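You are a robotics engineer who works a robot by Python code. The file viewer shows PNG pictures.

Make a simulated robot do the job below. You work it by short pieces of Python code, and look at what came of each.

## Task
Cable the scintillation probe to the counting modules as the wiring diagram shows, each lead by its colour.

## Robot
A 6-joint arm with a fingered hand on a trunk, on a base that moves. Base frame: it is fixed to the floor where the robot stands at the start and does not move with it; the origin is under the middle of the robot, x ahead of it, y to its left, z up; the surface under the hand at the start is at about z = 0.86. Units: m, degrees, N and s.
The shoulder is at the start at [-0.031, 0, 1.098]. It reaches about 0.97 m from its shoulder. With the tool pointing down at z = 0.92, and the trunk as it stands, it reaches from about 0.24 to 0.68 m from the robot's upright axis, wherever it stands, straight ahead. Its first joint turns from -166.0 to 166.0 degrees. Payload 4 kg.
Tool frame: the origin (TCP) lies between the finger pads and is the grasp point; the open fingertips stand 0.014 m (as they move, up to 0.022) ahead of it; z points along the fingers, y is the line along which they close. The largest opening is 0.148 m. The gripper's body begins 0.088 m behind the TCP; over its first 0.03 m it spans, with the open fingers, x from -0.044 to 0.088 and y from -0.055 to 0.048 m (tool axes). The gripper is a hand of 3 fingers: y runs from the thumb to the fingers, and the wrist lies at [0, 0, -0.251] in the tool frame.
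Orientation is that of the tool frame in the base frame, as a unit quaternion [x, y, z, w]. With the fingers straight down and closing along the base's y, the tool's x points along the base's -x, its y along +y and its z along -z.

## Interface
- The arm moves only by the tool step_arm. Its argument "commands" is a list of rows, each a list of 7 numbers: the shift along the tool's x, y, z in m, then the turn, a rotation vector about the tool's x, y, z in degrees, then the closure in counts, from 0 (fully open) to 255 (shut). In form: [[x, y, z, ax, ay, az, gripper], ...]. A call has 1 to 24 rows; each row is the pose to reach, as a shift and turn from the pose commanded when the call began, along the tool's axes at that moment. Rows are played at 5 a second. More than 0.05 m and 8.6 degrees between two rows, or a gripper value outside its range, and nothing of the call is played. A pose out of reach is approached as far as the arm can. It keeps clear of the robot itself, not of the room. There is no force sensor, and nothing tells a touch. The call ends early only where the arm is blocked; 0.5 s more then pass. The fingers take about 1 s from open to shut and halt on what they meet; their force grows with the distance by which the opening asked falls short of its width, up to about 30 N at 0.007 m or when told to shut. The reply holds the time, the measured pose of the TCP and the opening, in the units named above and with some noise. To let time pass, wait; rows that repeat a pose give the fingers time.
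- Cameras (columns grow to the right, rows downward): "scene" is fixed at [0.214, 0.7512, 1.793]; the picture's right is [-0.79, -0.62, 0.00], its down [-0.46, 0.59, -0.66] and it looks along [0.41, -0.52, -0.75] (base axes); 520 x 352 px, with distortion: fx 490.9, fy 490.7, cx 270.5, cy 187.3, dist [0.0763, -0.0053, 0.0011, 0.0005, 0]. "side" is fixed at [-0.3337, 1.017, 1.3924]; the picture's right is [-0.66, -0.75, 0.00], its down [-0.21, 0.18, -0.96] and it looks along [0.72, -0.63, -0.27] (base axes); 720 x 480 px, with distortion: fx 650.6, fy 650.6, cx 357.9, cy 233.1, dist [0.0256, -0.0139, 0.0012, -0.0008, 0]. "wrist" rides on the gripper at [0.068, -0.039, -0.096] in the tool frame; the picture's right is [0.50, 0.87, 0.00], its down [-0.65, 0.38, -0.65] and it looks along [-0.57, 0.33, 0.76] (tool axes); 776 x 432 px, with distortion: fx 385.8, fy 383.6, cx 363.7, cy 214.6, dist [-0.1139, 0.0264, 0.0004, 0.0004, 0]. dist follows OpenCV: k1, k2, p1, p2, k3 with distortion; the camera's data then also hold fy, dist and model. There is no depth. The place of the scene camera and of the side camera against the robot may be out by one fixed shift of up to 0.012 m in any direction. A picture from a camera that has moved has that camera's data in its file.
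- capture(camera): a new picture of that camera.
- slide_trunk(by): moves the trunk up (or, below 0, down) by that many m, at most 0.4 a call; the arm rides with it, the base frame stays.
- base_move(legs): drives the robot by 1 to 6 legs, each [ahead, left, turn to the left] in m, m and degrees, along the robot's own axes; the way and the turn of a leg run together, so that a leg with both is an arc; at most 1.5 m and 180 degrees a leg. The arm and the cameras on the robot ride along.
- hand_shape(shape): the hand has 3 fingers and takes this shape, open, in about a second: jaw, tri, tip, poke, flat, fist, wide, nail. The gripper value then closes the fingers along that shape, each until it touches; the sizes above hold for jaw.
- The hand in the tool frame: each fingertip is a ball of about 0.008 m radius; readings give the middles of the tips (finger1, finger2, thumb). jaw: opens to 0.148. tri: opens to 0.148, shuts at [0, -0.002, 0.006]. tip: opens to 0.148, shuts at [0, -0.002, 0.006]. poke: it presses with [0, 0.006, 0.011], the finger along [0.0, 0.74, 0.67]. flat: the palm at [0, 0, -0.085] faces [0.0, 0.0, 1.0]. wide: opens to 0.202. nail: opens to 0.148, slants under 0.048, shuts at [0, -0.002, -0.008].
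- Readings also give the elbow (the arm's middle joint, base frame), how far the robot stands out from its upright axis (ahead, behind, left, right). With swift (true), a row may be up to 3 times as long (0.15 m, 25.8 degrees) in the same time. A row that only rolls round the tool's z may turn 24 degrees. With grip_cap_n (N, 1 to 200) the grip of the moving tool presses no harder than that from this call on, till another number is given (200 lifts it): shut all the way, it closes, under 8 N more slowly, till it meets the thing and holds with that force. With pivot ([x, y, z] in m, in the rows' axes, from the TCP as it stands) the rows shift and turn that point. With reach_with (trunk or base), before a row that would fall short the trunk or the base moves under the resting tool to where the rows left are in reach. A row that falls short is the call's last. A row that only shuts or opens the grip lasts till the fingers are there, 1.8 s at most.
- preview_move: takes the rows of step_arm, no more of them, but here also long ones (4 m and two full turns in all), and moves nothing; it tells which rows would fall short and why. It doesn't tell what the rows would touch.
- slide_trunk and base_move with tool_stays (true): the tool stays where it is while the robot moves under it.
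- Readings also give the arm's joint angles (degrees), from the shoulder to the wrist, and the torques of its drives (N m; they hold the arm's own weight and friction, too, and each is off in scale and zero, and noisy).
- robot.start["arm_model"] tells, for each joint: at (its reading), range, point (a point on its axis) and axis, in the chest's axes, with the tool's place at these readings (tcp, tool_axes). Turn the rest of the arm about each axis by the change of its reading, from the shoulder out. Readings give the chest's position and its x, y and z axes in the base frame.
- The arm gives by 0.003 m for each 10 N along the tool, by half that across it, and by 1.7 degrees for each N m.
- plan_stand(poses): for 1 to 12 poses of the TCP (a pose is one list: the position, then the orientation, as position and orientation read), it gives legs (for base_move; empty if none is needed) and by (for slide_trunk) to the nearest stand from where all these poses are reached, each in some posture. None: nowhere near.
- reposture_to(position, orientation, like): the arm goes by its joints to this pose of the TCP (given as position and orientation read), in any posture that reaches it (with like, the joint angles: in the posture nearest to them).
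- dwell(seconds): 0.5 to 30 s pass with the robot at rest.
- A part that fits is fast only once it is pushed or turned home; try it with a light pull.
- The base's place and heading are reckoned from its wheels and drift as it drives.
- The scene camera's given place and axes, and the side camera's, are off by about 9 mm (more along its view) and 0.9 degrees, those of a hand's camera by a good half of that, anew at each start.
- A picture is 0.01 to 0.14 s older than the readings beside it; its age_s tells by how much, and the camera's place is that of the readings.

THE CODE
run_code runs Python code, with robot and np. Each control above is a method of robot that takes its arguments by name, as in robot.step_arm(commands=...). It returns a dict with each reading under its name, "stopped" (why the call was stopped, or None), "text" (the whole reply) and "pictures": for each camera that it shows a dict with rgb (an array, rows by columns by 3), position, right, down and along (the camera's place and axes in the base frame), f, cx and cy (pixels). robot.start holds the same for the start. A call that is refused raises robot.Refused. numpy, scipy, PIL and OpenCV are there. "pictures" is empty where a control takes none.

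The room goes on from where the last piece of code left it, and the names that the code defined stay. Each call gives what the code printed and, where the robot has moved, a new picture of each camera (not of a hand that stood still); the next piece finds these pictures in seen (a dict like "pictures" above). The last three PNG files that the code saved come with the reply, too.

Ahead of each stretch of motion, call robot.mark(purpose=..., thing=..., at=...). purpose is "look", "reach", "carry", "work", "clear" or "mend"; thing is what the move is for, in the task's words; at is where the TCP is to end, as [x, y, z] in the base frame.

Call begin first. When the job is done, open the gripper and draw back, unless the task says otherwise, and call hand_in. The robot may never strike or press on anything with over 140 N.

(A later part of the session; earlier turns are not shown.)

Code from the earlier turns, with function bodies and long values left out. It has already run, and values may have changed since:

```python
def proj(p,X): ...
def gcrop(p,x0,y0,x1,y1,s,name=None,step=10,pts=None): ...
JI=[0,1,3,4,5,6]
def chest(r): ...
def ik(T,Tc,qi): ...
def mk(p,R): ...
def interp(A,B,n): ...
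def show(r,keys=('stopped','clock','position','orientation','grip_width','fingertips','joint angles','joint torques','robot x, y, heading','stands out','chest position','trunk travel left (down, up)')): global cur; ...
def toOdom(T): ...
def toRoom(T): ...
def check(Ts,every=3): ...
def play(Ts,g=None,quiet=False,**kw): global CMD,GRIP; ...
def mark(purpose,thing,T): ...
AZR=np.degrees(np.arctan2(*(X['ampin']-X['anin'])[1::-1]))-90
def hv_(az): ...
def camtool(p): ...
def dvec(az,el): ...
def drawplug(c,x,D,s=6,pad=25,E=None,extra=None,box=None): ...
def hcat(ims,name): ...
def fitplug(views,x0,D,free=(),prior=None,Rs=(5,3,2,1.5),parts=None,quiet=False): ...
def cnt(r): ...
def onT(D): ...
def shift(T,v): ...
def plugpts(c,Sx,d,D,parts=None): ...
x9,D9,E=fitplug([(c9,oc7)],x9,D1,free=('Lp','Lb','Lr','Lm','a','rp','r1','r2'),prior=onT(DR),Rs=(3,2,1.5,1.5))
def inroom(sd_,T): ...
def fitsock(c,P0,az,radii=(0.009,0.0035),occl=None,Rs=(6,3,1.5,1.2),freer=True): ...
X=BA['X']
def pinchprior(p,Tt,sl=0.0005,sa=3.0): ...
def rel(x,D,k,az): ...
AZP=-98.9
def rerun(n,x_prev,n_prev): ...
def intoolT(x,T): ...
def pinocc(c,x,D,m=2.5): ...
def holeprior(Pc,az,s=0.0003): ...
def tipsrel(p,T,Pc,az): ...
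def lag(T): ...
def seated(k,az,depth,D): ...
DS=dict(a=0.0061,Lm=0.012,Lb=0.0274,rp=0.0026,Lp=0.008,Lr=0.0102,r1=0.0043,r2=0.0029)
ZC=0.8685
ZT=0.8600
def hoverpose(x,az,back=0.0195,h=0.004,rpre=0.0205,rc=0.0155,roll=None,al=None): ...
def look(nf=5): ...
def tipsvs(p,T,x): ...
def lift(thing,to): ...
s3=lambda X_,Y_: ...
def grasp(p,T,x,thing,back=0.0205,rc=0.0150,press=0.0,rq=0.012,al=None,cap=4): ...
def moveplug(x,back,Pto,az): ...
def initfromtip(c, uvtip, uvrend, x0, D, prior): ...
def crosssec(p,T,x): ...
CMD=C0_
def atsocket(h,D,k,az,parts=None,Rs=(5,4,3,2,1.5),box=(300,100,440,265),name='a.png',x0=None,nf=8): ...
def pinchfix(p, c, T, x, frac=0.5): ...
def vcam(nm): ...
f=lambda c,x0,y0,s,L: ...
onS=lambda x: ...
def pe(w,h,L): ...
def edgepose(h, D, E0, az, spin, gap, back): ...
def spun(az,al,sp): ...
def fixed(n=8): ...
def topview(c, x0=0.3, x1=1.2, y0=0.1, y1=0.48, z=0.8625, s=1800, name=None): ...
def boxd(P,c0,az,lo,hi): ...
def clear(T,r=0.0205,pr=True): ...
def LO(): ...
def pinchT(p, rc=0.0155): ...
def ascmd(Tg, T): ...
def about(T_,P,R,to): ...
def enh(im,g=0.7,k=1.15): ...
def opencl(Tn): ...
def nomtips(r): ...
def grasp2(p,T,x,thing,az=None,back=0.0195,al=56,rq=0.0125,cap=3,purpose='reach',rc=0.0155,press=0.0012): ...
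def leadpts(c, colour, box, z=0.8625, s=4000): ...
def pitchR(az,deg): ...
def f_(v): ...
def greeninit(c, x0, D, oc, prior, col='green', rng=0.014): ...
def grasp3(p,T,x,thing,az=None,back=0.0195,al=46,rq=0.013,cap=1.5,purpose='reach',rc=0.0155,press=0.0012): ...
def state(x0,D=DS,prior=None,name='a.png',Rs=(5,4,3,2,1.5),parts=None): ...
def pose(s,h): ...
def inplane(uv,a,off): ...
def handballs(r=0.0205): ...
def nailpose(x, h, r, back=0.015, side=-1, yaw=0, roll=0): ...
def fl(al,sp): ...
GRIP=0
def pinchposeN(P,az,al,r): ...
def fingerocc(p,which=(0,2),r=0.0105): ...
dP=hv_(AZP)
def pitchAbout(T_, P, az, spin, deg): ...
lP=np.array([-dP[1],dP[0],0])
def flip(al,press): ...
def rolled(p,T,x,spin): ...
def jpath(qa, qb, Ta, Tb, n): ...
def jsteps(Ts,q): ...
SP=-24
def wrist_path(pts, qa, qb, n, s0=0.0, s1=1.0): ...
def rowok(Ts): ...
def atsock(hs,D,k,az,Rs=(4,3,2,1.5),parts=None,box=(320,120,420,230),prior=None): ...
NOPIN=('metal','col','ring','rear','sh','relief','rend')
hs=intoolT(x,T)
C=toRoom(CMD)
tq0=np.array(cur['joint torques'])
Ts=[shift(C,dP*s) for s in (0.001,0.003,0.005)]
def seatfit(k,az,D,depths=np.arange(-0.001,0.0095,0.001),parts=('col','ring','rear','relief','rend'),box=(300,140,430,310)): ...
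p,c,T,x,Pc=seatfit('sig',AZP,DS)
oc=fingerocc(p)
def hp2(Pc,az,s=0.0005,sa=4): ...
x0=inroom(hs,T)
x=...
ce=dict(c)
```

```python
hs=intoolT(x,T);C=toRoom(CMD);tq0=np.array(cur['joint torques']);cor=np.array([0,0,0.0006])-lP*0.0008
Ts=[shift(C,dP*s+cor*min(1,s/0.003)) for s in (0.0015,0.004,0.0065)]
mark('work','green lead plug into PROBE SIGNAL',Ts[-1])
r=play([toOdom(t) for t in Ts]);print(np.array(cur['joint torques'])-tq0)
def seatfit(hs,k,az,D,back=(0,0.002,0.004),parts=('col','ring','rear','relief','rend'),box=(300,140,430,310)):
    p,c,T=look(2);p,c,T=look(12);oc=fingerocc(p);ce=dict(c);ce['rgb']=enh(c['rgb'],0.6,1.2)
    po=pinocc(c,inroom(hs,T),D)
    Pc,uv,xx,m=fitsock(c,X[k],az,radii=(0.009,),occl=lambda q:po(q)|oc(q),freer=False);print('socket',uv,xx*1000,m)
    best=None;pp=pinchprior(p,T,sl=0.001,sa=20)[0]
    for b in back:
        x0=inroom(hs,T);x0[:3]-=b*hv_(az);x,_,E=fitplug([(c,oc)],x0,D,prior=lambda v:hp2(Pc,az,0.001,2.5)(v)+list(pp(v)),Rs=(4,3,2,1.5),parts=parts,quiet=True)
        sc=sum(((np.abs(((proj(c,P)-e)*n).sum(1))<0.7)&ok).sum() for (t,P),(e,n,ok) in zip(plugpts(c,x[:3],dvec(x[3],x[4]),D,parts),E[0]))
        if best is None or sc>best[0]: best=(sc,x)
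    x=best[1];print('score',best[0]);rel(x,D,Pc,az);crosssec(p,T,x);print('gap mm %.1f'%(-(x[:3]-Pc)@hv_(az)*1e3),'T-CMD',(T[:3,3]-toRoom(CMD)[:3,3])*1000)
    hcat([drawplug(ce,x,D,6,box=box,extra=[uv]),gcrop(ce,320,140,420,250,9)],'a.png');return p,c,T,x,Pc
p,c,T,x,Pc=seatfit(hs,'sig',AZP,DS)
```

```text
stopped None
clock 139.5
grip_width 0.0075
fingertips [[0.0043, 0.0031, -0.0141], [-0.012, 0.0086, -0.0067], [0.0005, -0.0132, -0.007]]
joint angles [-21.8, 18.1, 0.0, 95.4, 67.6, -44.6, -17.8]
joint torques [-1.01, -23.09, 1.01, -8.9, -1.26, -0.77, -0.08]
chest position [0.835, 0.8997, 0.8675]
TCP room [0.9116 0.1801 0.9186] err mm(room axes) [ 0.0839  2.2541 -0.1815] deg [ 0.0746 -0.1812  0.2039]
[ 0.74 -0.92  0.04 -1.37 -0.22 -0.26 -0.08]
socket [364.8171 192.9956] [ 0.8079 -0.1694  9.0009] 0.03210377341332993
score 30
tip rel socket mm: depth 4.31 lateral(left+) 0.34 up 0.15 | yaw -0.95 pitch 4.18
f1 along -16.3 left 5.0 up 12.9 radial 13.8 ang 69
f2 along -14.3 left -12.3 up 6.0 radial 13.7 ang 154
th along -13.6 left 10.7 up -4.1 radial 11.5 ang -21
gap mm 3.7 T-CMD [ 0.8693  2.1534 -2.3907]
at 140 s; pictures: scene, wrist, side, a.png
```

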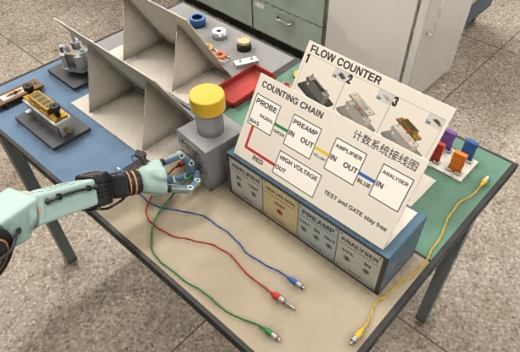

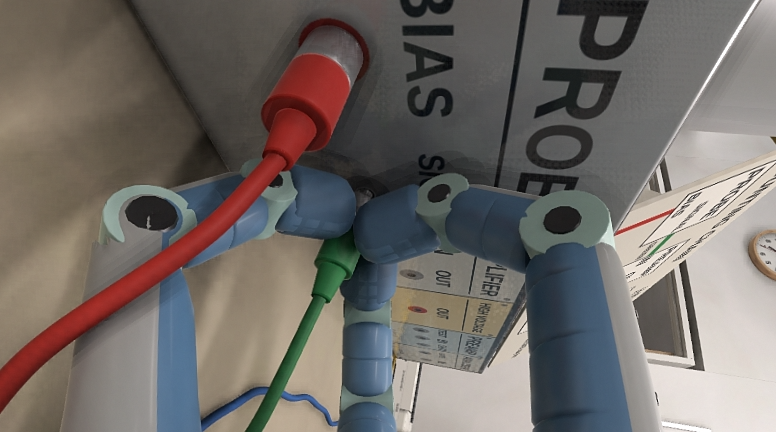

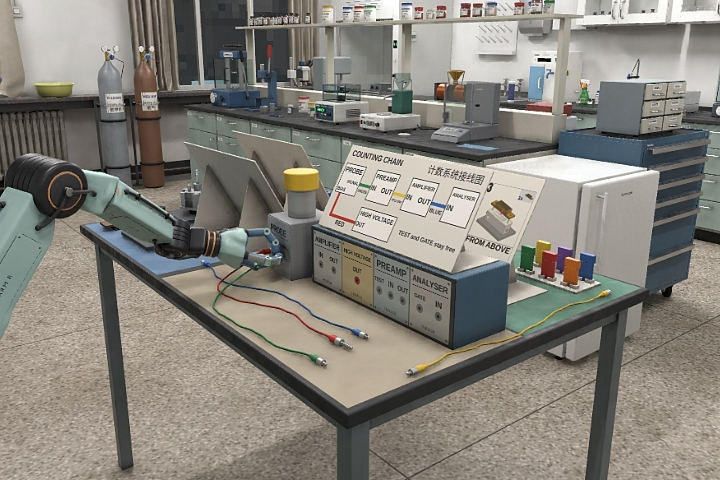

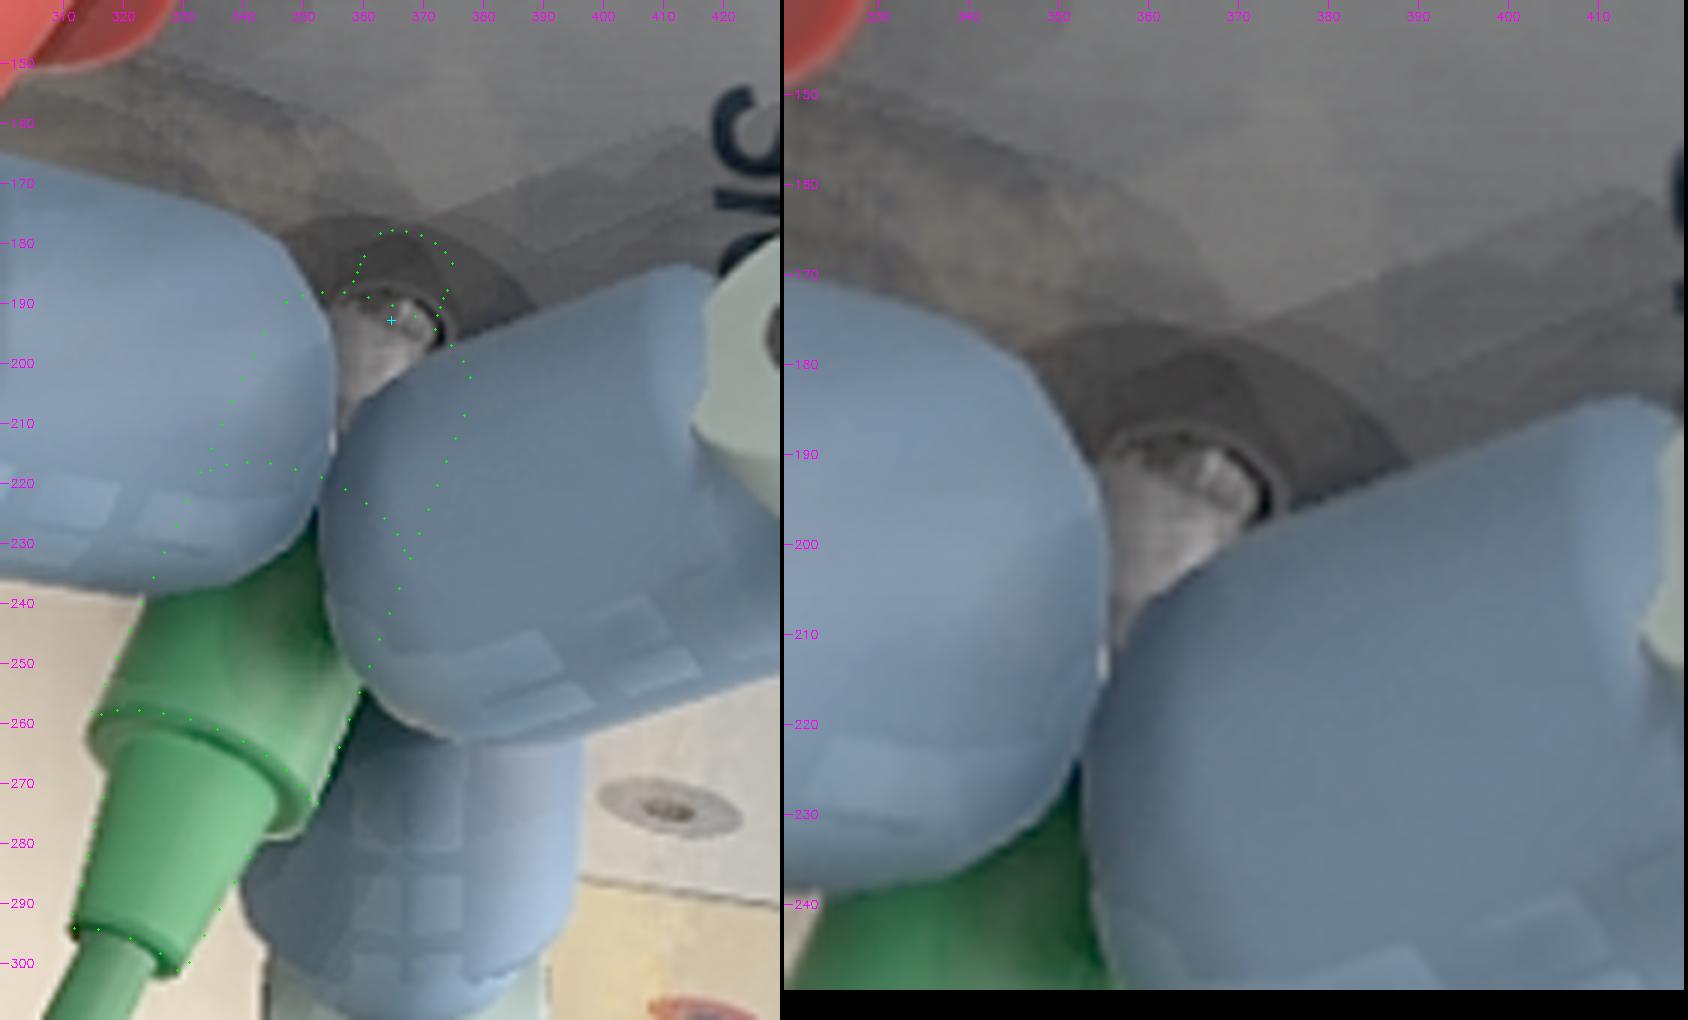

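```python
def centricN(Pn,az,al,sp): 
    R=spun(az,al,sp);return mk(np.array(Pn)-R@np.array([0,0,0.002]),R)
C=toRoom(CMD);gap=0.004
Tm=centricN(X['sig']-dP*(gap+0.016),AZP,76,-20);Tb=centricN(X['sig']-dP*(gap+0.0305),AZP,78,-20)
clear(Tm,0.017);clear(Tb,0.017);print((Tm-C)[:3,3]*1000)
C1=shift(C,-dP*0.0025)
Ts=[C1,C1,interp(C1,Tm,2)[0],Tm,interp(Tm,Tb,2)[0],Tb];check([toOdom(t) for t in Ts],2);rowok([toOdom(t) for t in Ts])
mark('reach','green lead plug',Tb)
r=play([toOdom(t) for t in Ts],[GRIP]+[cnt(0.017)]*5)
p,c,T=look(2);p,c,T=look(12);oc=fingerocc(p);ce=dict(c);ce['rgb']=enh(c['rgb'],0.6,1.2)
x0=seated('sig',AZP,0.004,DS);po=pinocc(c,x0,DS)
Pc,uv,xx,m=fitsock(c,X['sig'],AZP,radii=(0.009,),occl=lambda q:po(q)|oc(q),freer=False);print('socket',uv,xx*1000,m)
x0[:3]+=Pc-X['sig']
x,_,E=fitplug([(c,oc)],x0,DS,prior=hp2(Pc,AZP),Rs=(5,4,3,2,1.5),parts=NOPIN);rel(x,DS,Pc,AZP);crosssec(p,T,x)
hcat([drawplug(ce,x,DS,6,box=(300,110,430,280),extra=[uv]),gcrop(ce,320,120,420,230,9)],'a.png')
```

```text
{'probe': (18.4, 88.7), 'table': (11.5, 29.0), 'redfar': (14.7, 52.0)}
{'table': (9.8, 25.7), 'redfar': (19.1, 65.8)}
[ 0.7492 15.1211 -4.4503]
0 [0.9119 0.1803 0.9188] [-22.  18.  96.  67. -45. -18.] 0.0 
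2 [0.9121 0.1867 0.9166] [-21.  16. 100.  60. -43. -10.] 0.0 
4 [0.9134 0.2002 0.9143] [-20.  14. 105.  49. -43.   1.] 0.0 
5 [0.9145 0.2073 0.9143] [-20.  14. 107.  47. -45.   3.] 0.0 
max turn 3.9 max step 0.007 rows 6
stopped None
clock 141.8
grip_width 0.0183
fingertips [[0.0152, 0.0078, -0.0082], [-0.0151, 0.009, -0.0074], [0.0, -0.0168, -0.0083]]
joint angles [-19.8, 13.8, 0.0, 107.0, 46.7, -44.6, 3.8]
joint torques [-2.41, -19.66, 1.04, -6.08, -0.2, -0.78, -0.09]
chest position [0.8355, 0.8996, 0.8682]
TCP room [0.9148 0.2057 0.9139] err mm(room axes) [ 0.2933 -1.6129 -0.3673] deg [-0.1202  0.2381  0.2643]
socket [384.4796 150.6383] [ 0.1581 -0.739   9.0073] 0.033446961729999954
fit [0.9096 0.1763 0.9129] [-99.67   2.76] {} n 78 med 0.12 sd [0.33 0.37 0.1 ] [0.28 0.16]
tip rel socket mm: depth 2.93 lateral(left+) -0.11 up 0.20 | yaw -0.77 pitch 2.76
f1 along -36.2 left 9.5 up 18.4 radial 20.7 ang 63
f2 along -41.2 left -14.3 up 0.3 radial 14.3 ang 179
th along -42.9 left 13.9 up -9.4 radial 16.8 ang -34
at 142 s; pictures: scene, wrist, side, a.png
```

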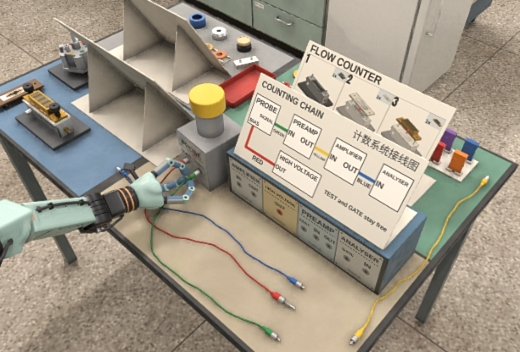

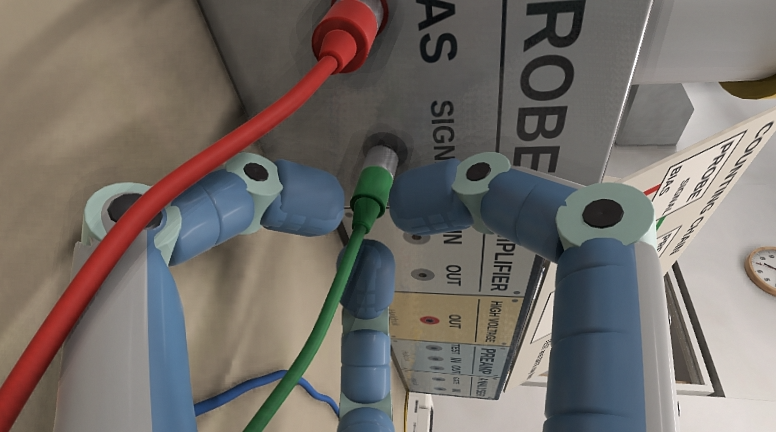

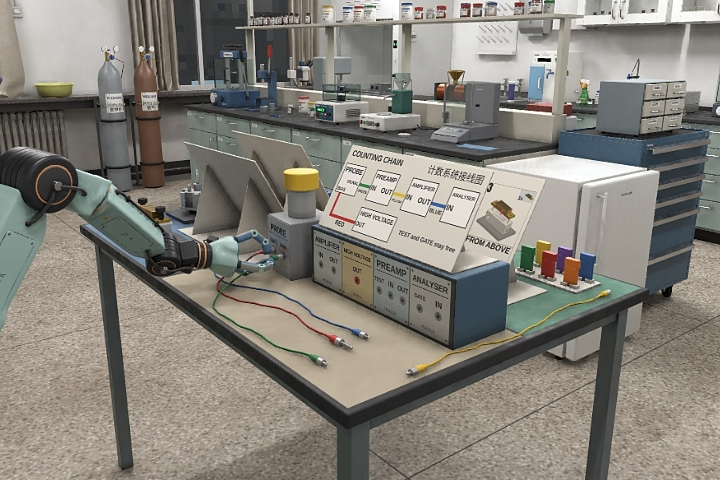

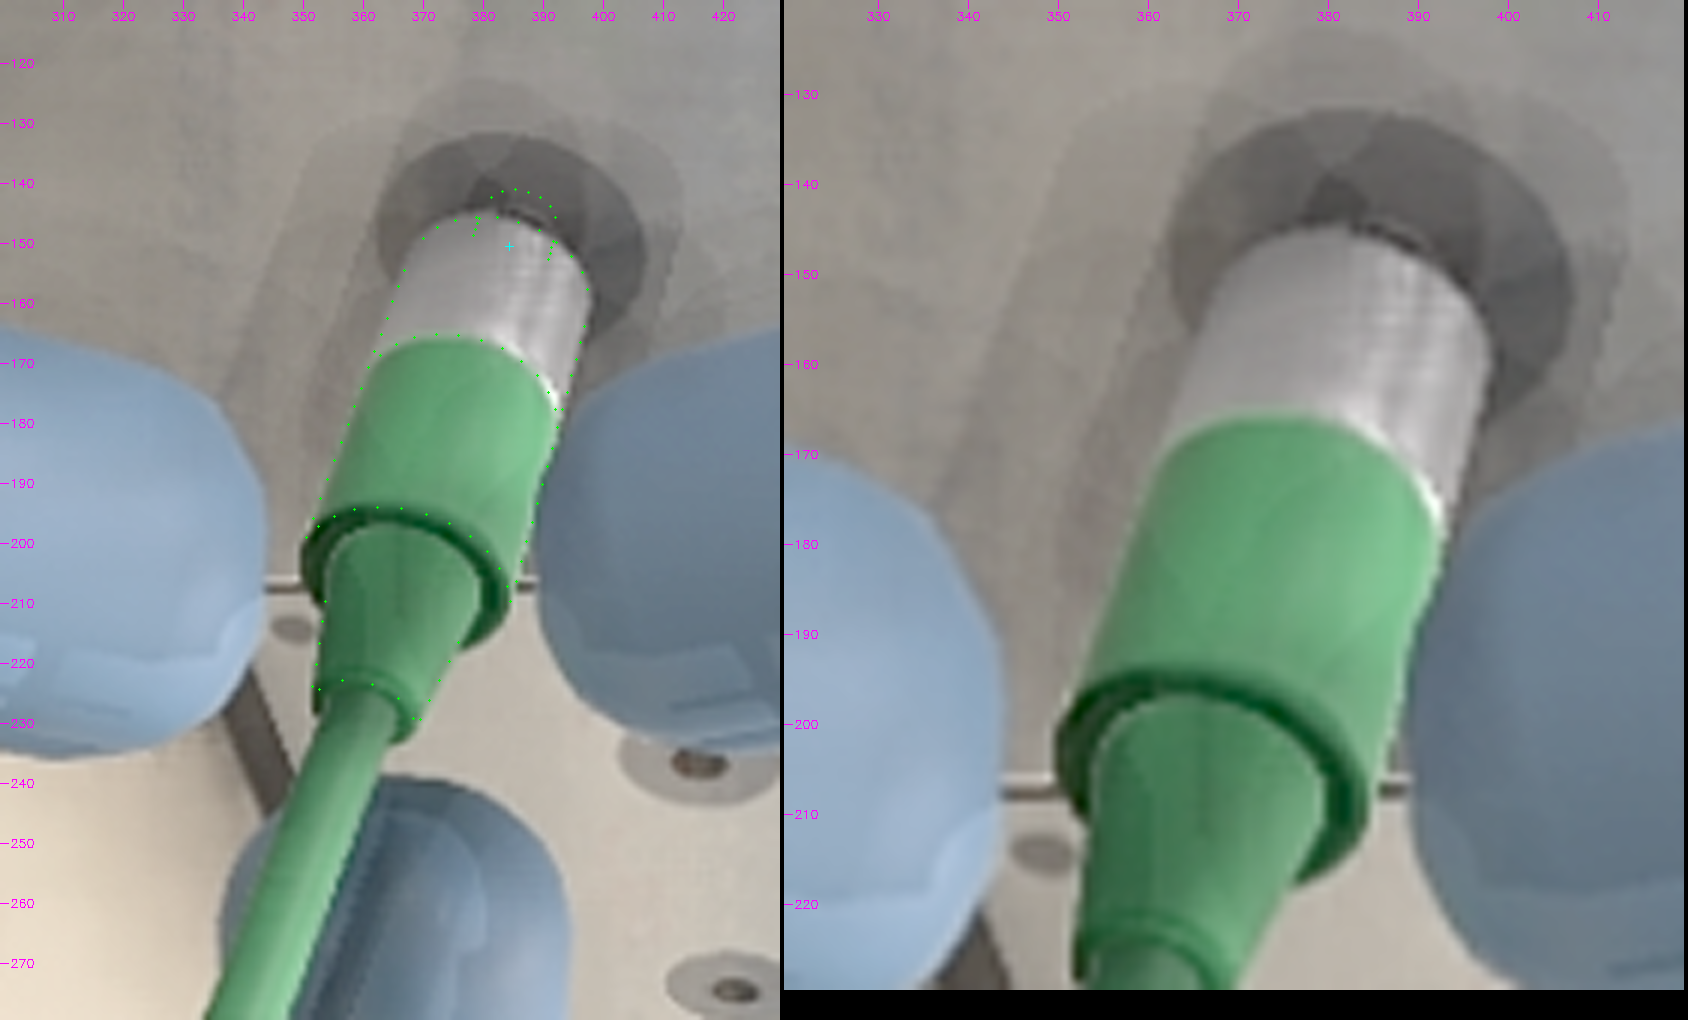

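```python
def ringpose(P,az,al,sp):
    R=spun(az,al,sp);return mk(np.array(P)-R@np.array([0,0,-0.008]),R)
gap=0.0051
Pr=Pc-dP*(gap+0.039)+[0,0,0.0006]
T0=ascmd(ringpose(Pr,AZP,83,-15),T);clear(T0,0.012);clear(shift(T0,dP*0.009),0.012);print((T0-toRoom(CMD))[:3,3]*1000)
Ts=[T0,T0,T0]+[shift(T0,dP*s) for s in (0.002,0.005,0.0075)]
mark('work','green lead plug into PROBE SIGNAL',Ts[-1]);tq0=np.array(cur['joint torques'])
r=play([toOdom(t) for t in Ts],[GRIP]+[cnt(0.0085)]*5,grip_cap_n=10);print(np.array(cur['joint torques'])-tq0)
def gapfit(k,az,D,gaps,box=(300,110,430,280),parts=('metal','col','ring','sh')):
    p,c,T=look(2);p,c,T=look(12);oc=fingerocc(p);ce=dict(c);ce['rgb']=enh(c['rgb'],0.6,1.2)
    po=pinocc(c,seated(k,az,D['Lp']-np.mean(gaps),D),D)
    Pc,uv,xx,m=fitsock(c,X[k],az,radii=(0.009,),occl=lambda q:po(q)|oc(q),freer=False);print('socket',uv,xx*1000,m);best=None
    for g in gaps:
        x0=np.r_[Pc-hv_(az)*g,az,0];x,_,E=fitplug([(c,oc)],x0,D,prior=hp2(Pc,az,0.0003,1.5),Rs=(3,2,1.5),parts=parts,quiet=True)
        sc=sum(((np.abs(((proj(c,P)-e)*n).sum(1))<0.7)&ok).sum() for (t,P),(e,n,ok) in zip(plugpts(c,x[:3],dvec(x[3],x[4]),D,parts),E[0]))
        if best is None or sc>best[0]: best=(sc,x)
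    x=best[1];print('score',best[0]);rel(x,D,Pc,az);crosssec(p,T,x);print('gap mm %.1f'%(-(x[:3]-Pc)@hv_(az)*1e3),'T-CMD',(T[:3,3]-toRoom(CMD)[:3,3])*1000)
    hcat([drawplug(ce,x,D,6,box=box,extra=[uv]),gcrop(ce,320,120,420,230,9)],'a.png');return p,c,T,x,Pc
p,c,T,x,Pc=gapfit('sig',AZP,DS,(0,0.0015,0.003,0.005))
```

```text
{'table': (11.5, 18.1), 'redfar': (20.4, 67.1)}
{'table': (11.5, 18.1), 'redfar': (17.6, 58.6)}
[-3.4535 -0.7303  0.227 ]
stopped None
clock 144.1
grip_width 0.0027
fingertips [[0.0093, 0.0056, -0.0077], [-0.0071, 0.004, -0.0083], [-0.0001, -0.008, -0.0087]]
joint angles [-18.0, 14.9, 0.0, 108.6, 37.3, -48.0, 16.5]
joint torques [0.05, -18.79, 0.99, -7.47, -0.23, -0.86, -0.03]
chest position [0.8361, 0.9008, 0.8666]
TCP room [0.9109 0.2021 0.9152] err mm(room axes) [1.0882 2.9249 0.7057] deg [-0.0924  0.2015  0.2322]
[ 2.46  0.87 -0.05 -1.39 -0.03 -0.08  0.06]
socket [372.4606 150.5969] [-1.0172 -0.7063  9.0092] 0.028891428243710198
score 42
tip rel socket mm: depth 5.17 lateral(left+) 0.36 up -0.11 | yaw 3.07 pitch -2.54
f1 along -37.0 left 3.6 up 9.7 radial 10.4 ang 70
f2 along -39.4 left -6.7 up -2.9 radial 7.3 ang -156
th along -38.9 left 6.7 up -6.4 radial 9.3 ang -44
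gap mm 2.8 T-CMD [ 1.6573  5.247  -1.0684]
at 144 s; pictures: scene, wrist, side, a.png
```

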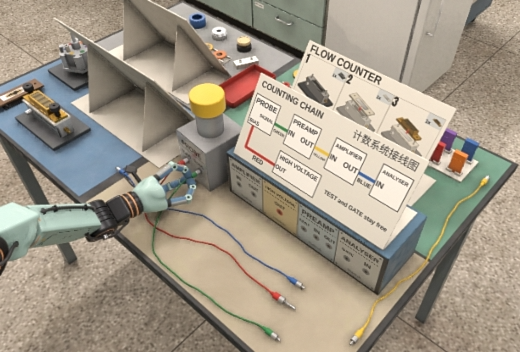

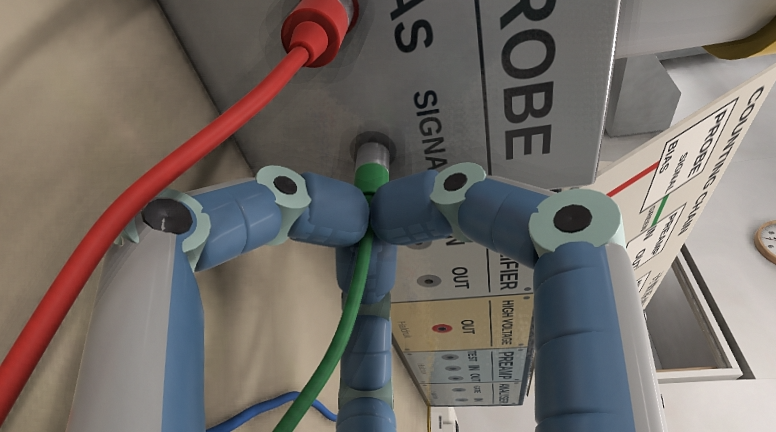

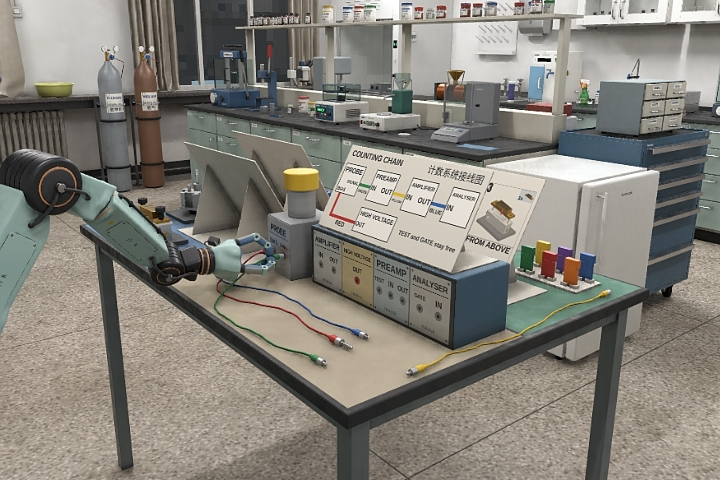

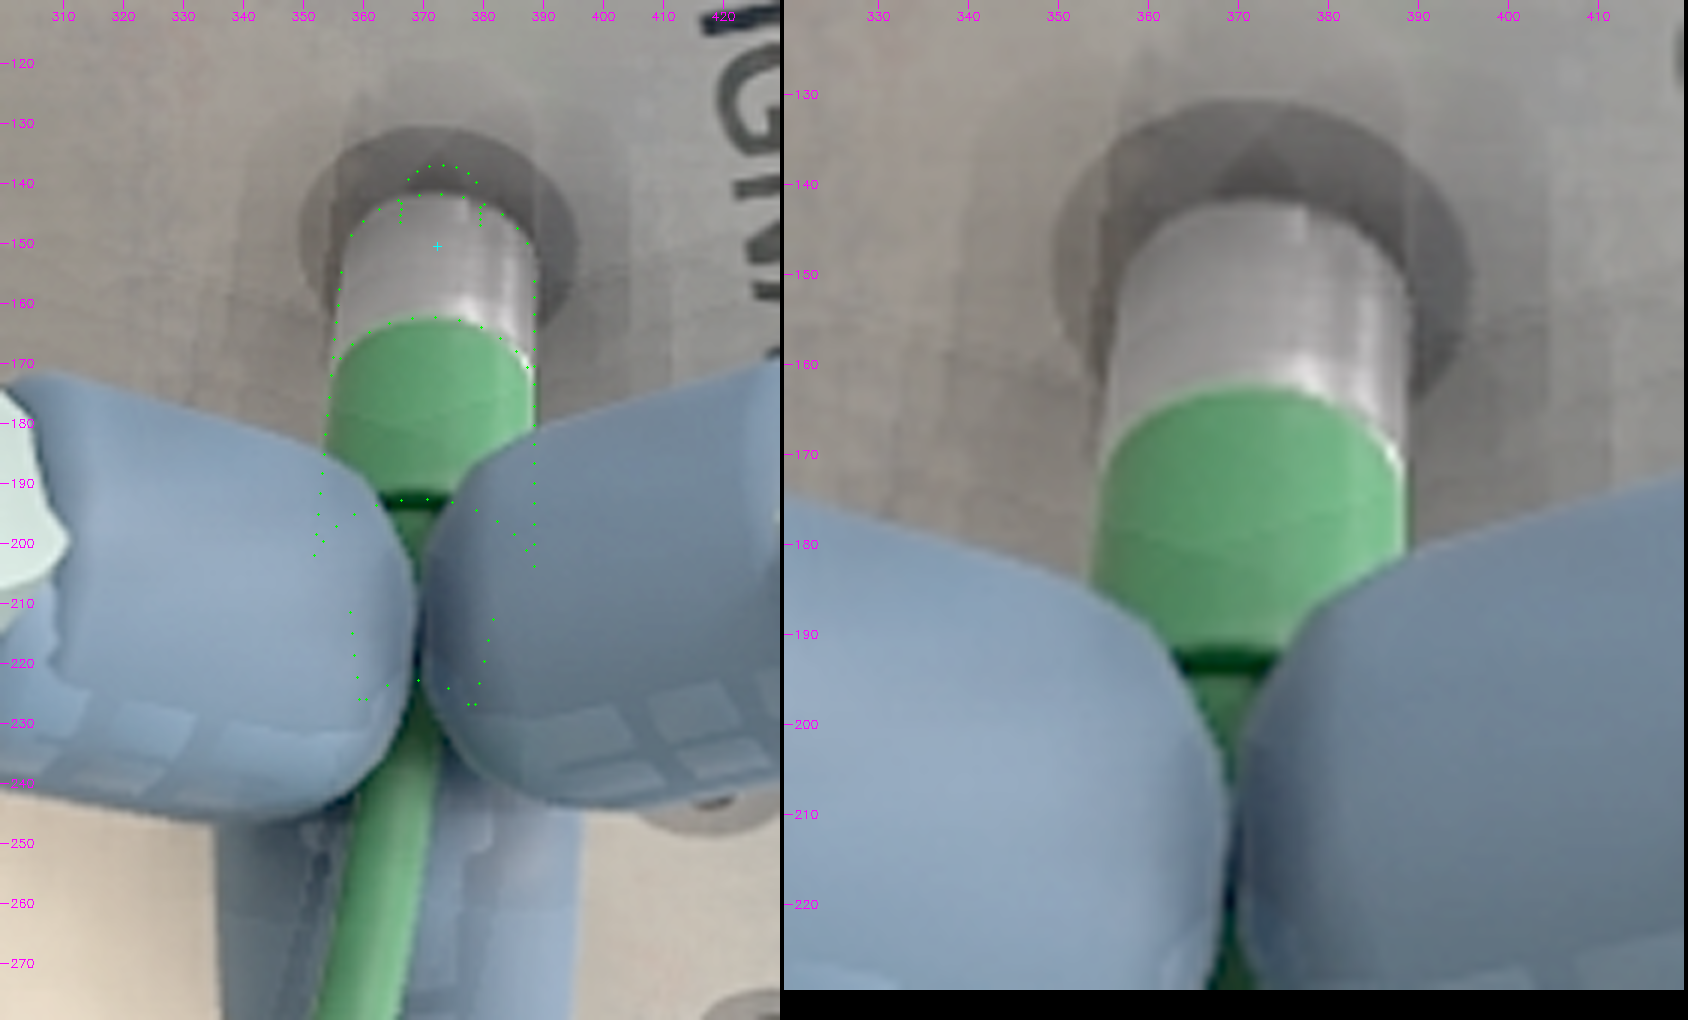

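```python
C=toRoom(CMD);tq0=np.array(cur['joint torques']);cor=np.array([0,0,-0.0014])+lP*0.002
Ts=[shift(C,dP*s+cor*f) for s,f in ((0.0005,0.7),(0.002,1),(0.0035,1))]
mark('work','green lead plug into PROBE SIGNAL',Ts[-1])
r=play([toOdom(t) for t in Ts]);print(np.array(cur['joint torques'])-tq0)
p,c,T,x,Pc=gapfit('sig',AZP,DS,(0,0.001,0.002,0.003))
```

```text
stopped None
clock 144.8
grip_width 0.0028
fingertips [[0.0093, 0.0056, -0.0077], [-0.0086, 0.004, -0.0087], [-0.0001, -0.008, -0.0087]]
joint angles [-18.0, 15.5, 0.0, 108.0, 37.4, -48.1, 16.5]
joint torques [-0.2, -17.97, 0.9, -7.78, -0.18, -0.77, -0.07]
chest position [0.8361, 0.9013, 0.8666]
TCP room [0.9128 0.1991 0.9131] err mm(room axes) [1.5117 3.6842 0.0057] deg [-0.1671  0.2433  0.2119]
[-0.25  0.82 -0.09 -0.31  0.05  0.09 -0.04]
socket [375.9384 157.1947] [0.0548 0.0071 8.9935] 0.00741987667225672
score 40
tip rel socket mm: depth 7.88 lateral(left+) 0.05 up -0.16 | yaw 0.73 pitch -0.76
f1 along -35.7 left 2.8 up 9.7 radial 10.1 ang 74
f2 along -38.6 left -8.7 up -3.9 radial 9.5 ang -156
th along -38.2 left 5.8 up -6.4 radial 8.6 ang -48
gap mm 0.1 T-CMD [ 1.4057  5.0051 -0.4703]
at 145 s; pictures: scene, wrist, side, a.png
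```

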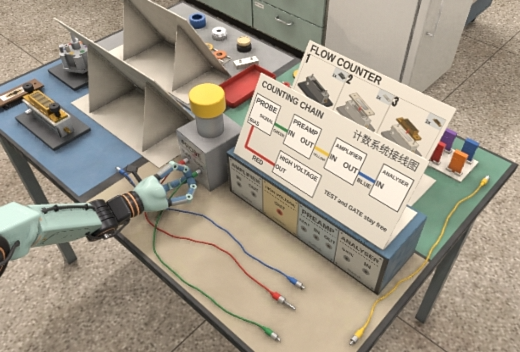

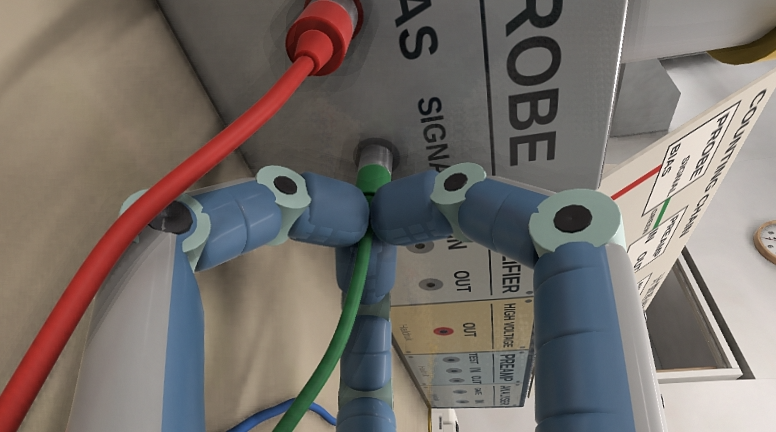

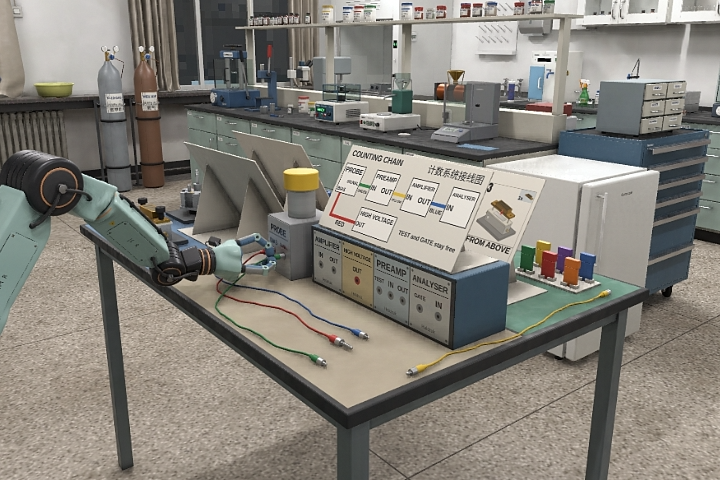

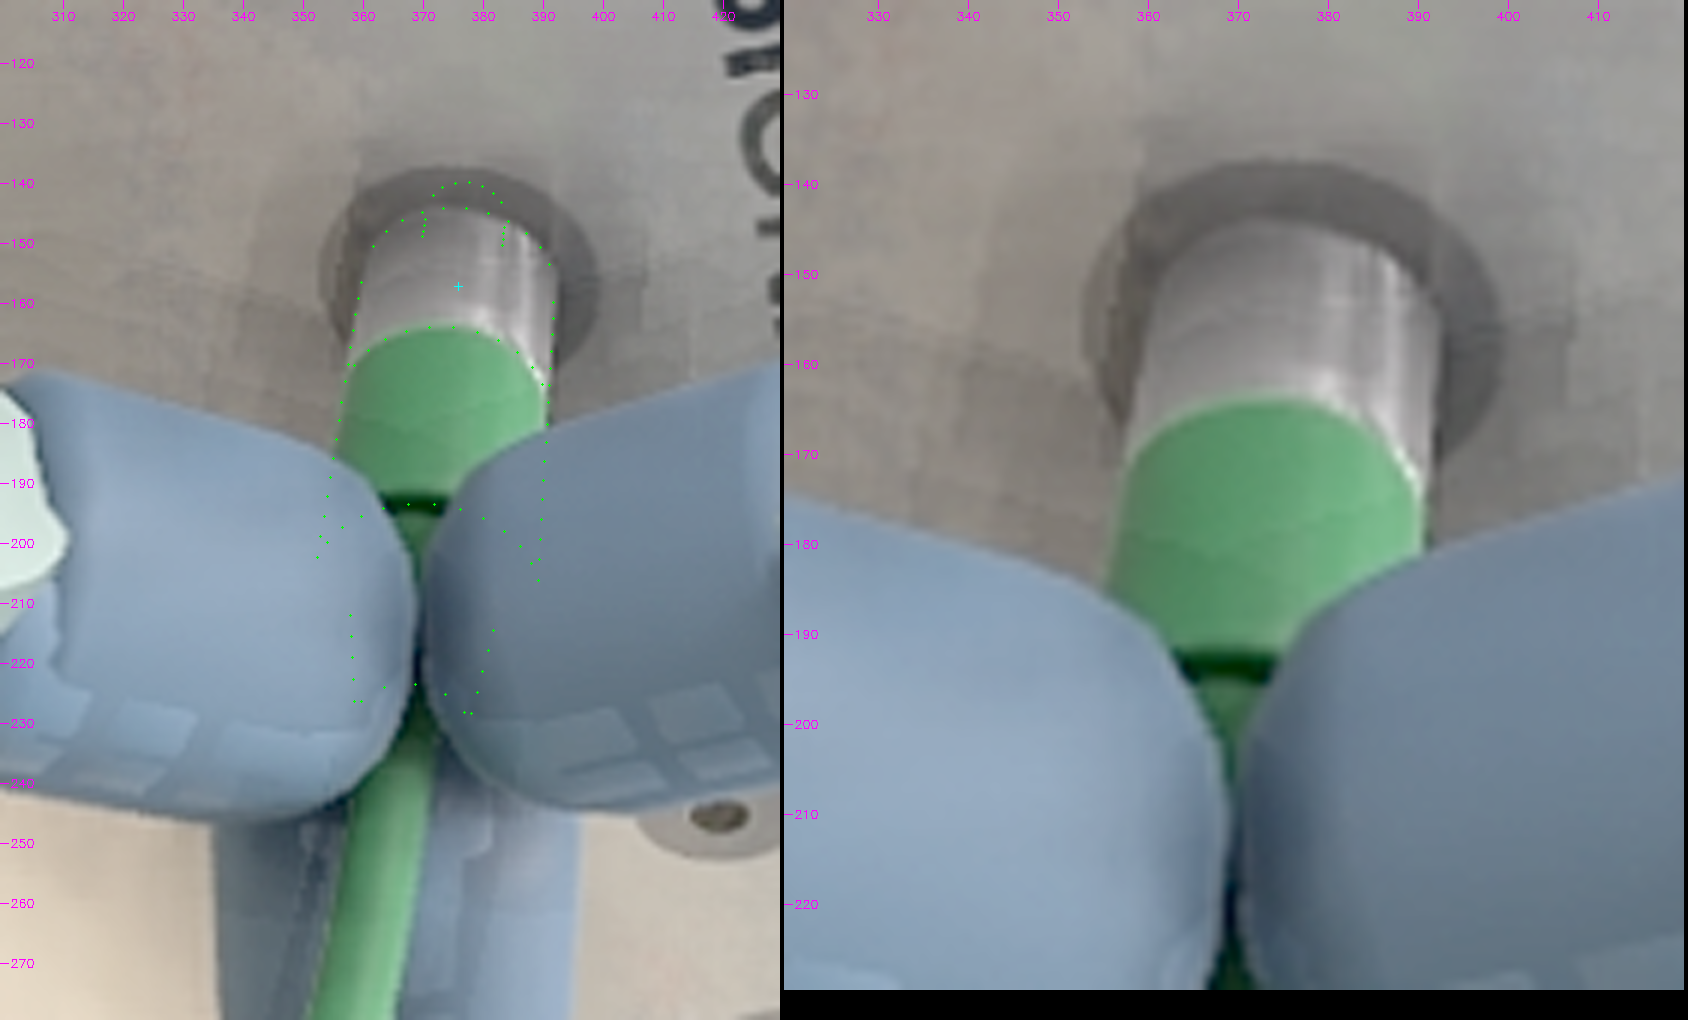

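```python
C=toRoom(CMD);P1=shift(C,dP*0.0015)
mark('work','green lead plug into PROBE SIGNAL',P1)
r=play([toOdom(P1)]*2,quiet=True);print(r['joint torques'])
B1=shift(C,-dP*0.0045);B2=shift(C,-dP*0.016+[0,0,0.003]-lP*0.002)
mark('clear','green lead plug',B2)
r=play([toOdom(t) for t in (B1,B1,shift(C,-dP*0.009),B2)],[GRIP,cnt(0.019),cnt(0.021),cnt(0.021)])
p,c,T,x,Pc=gapfit('sig',AZP,DS,(0,0.001,0.002),box=(320,90,440,240),parts=NOPIN)
CS,CC=fixed(8);topview(CC,0.3,1.2,0.1,0.48,s=1600,name='b.png');
```

```text
TCP room [0.9128 0.1986 0.9132] err mm(room axes) [1.7696 4.6668 0.1057] deg [0.0228 0.256  0.2634]
[1.83, -18.79, 1.09, -8.85, -0.23, -1.14, 0.02]
stopped None
clock 147.2
grip_width 0.0247
fingertips [[0.0182, 0.0105, -0.0082], [-0.0189, 0.0109, -0.0082], [-0.0004, -0.0209, -0.0083]]
joint angles [-18.3, 13.8, 0.0, 110.3, 37.5, -48.7, 16.6]
joint torques [-1.87, -20.11, 1.12, -5.59, -0.25, -0.76, -0.06]
chest position [0.8352, 0.8999, 0.8677]
TCP room [0.9117 0.21   0.9167] err mm(room axes) [-0.0504 -1.573   0.6057] deg [-0.0392  0.1079  0.2649]
socket [370.6314 137.3117] [0.5778 0.3076 9.0005] 0.028586210996447182
score 72
tip rel socket mm: depth 7.62 lateral(left+) -0.36 up -0.03 | yaw -0.70 pitch -0.29
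f1 along -45.3 left 2.1 up 22.1 radial 22.2 ang 84
f2 along -48.7 left -24.3 up -3.7 radial 24.6 ang -171
th along -49.2 left 11.2 up -13.1 radial 17.2 ang -49
gap mm 0.4 T-CMD [ 0.4798 -0.3199 -0.7386]
at 147 s; pictures: scene, wrist, side, a.png, b.png
```

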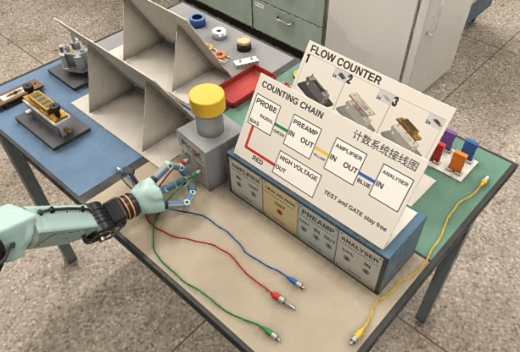

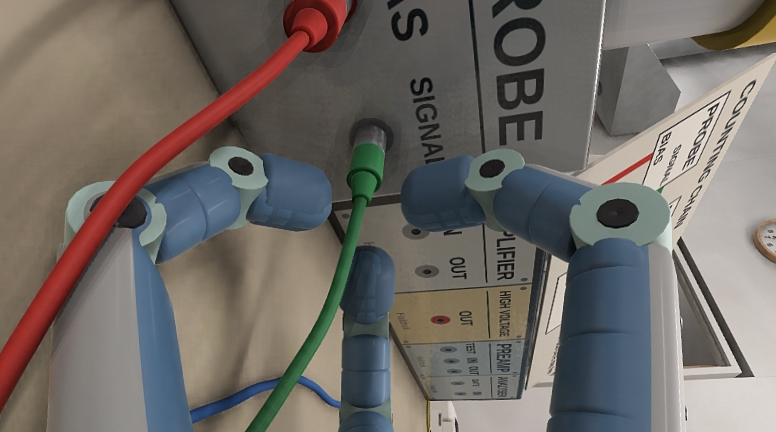

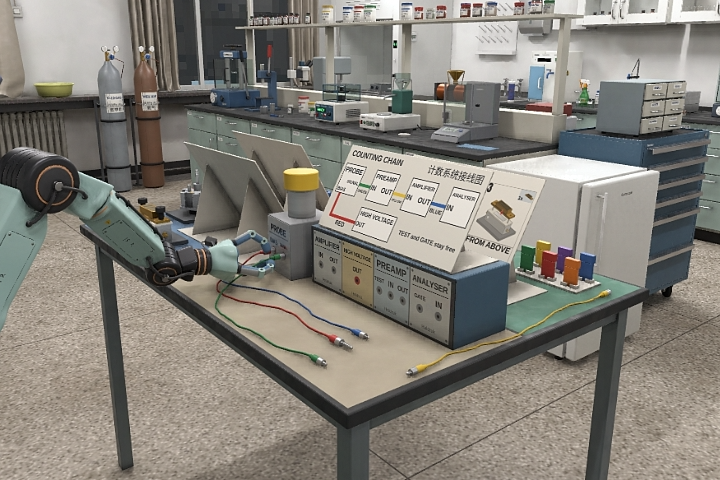

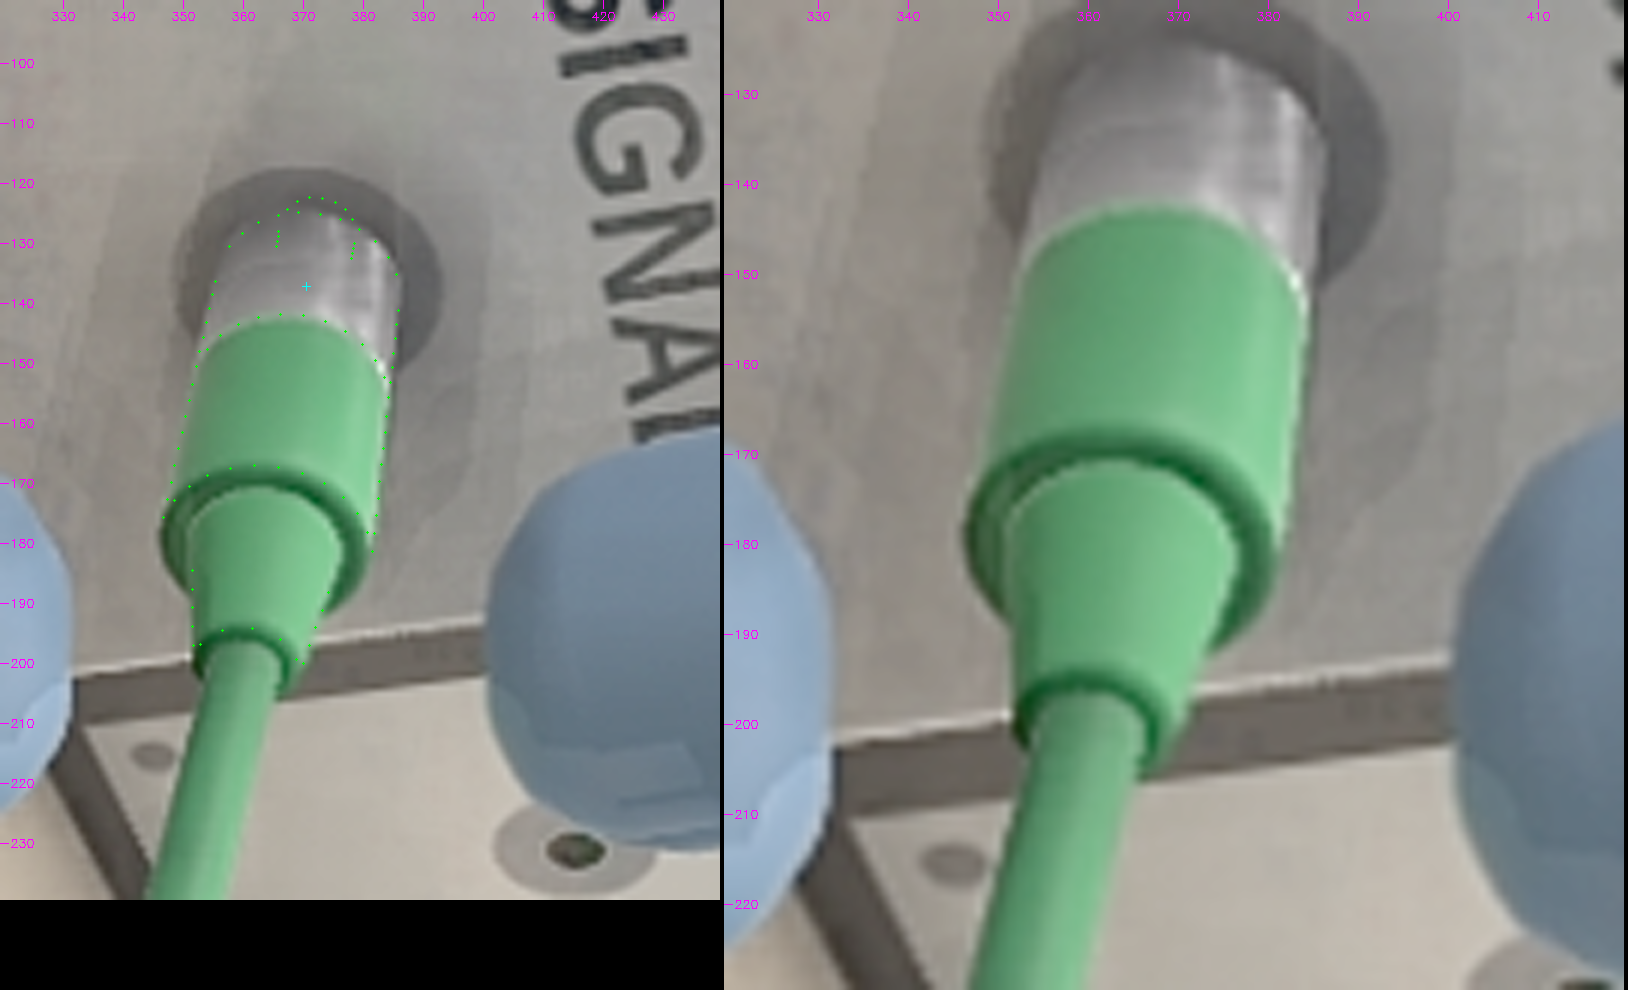

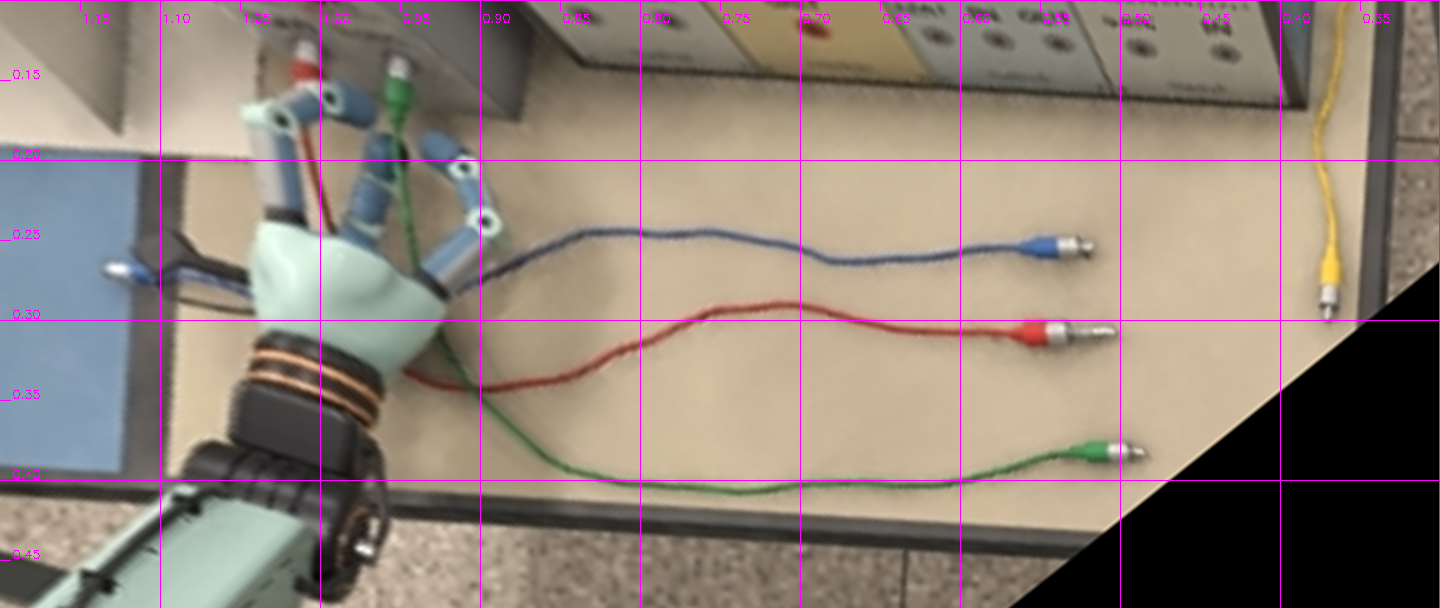

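```python
Tc=chest(cur);qn=np.array(cur['joint angles'],float);dR=hv_(AZR);lR=np.array([-dR[1],dR[0],0])
def plugfromscene(mid,az,D): return np.r_[np.array(mid)+hv_(az)[:2]*D['Lm'],ZT+D['a'],az,0]
ims=[]
for cam in (CS,CC):
    xr=plugfromscene((0.546,0.308),-179,D9);ims.append(drawplug(cam,xr,D9,14,pad=8))
hcat(ims,'a.png')
xr,_,E=fitplug([(CS,None),(CC,None)],xr,D9,prior=onT(D9),Rs=(2,1.5,1),parts=('metal','col','ring','pin','relief','nose'))
AL=34
Th=pinchposeN(np.r_[(xr[:3]-0.0275*dvec(xr[3],0))[:2],ZC+0.016],xr[3],AL,0.0235);clear(Th,0.0235)
qp,e=ik(toOdom(Th),Tc,[-20,10,0,90,-55,70,150]);print('pick',np.round(qp[JI]),e)
for k in ('hv','prein','preout','anin','ampout','ampin'):
    q=qp.copy();q[4:]=[20,25,60];o=[]
    for al in (36,45,55,65,75,83):
        q,e=ik(toOdom(ringpose(X[k]-dR*0.04,AZR,al,0)),Tc,q);o.append(np.round(q[4:]).astype(int).tolist())
    print(k,np.round(q[:4]),o)
```

```text
fit [0.5302 0.3092 0.8672] [-176.91   -0.04] {} n 175 med 0.18 sd [0.21 0.16 0.17] [0.34 0.26]
{'table': (16.0, 72.5)}
pick [ 14.  24.  65. -31.  69. 141.] 2.1300710853623824e-05
hv [ 17.  17.   0. 104.] [[16, 43, 40], [27, 29, 29], [59, 17, -3], [119, 17, -62], [147, 30, -91], [157, 41, -100]]
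prein [29. 23.  0. 96.] [[25, 51, 27], [38, 38, 14], [64, 28, -11], [100, 27, -46], [127, 35, -72], [139, 45, -84]]
preout [33. 26.  0. 92.] [[27, 55, 25], [40, 41, 12], [64, 32, -12], [96, 31, -43], [121, 37, -67], [134, 46, -80]]
anin [41. 34.  0. 77.] [[29, 73, 26], [41, 53, 11], [61, 42, -8], [85, 39, -32], [108, 42, -54], [122, 48, -67]]
ampout [  7.  15.   0. 107.] [[6, 41, 53], [10, 25, 49], [32, 9, 27], [-27, -11, 86], [-11, -27, 70], [-7, -40, 67]]
ampin [  0.  15.   0. 107.] [[-1, 40, 62], [-2, 25, 63], [-8, 7, 69], [8, -10, 53], [3, -27, 58], [2, -40, 58]]
at 147 s; pictures: a.png
```

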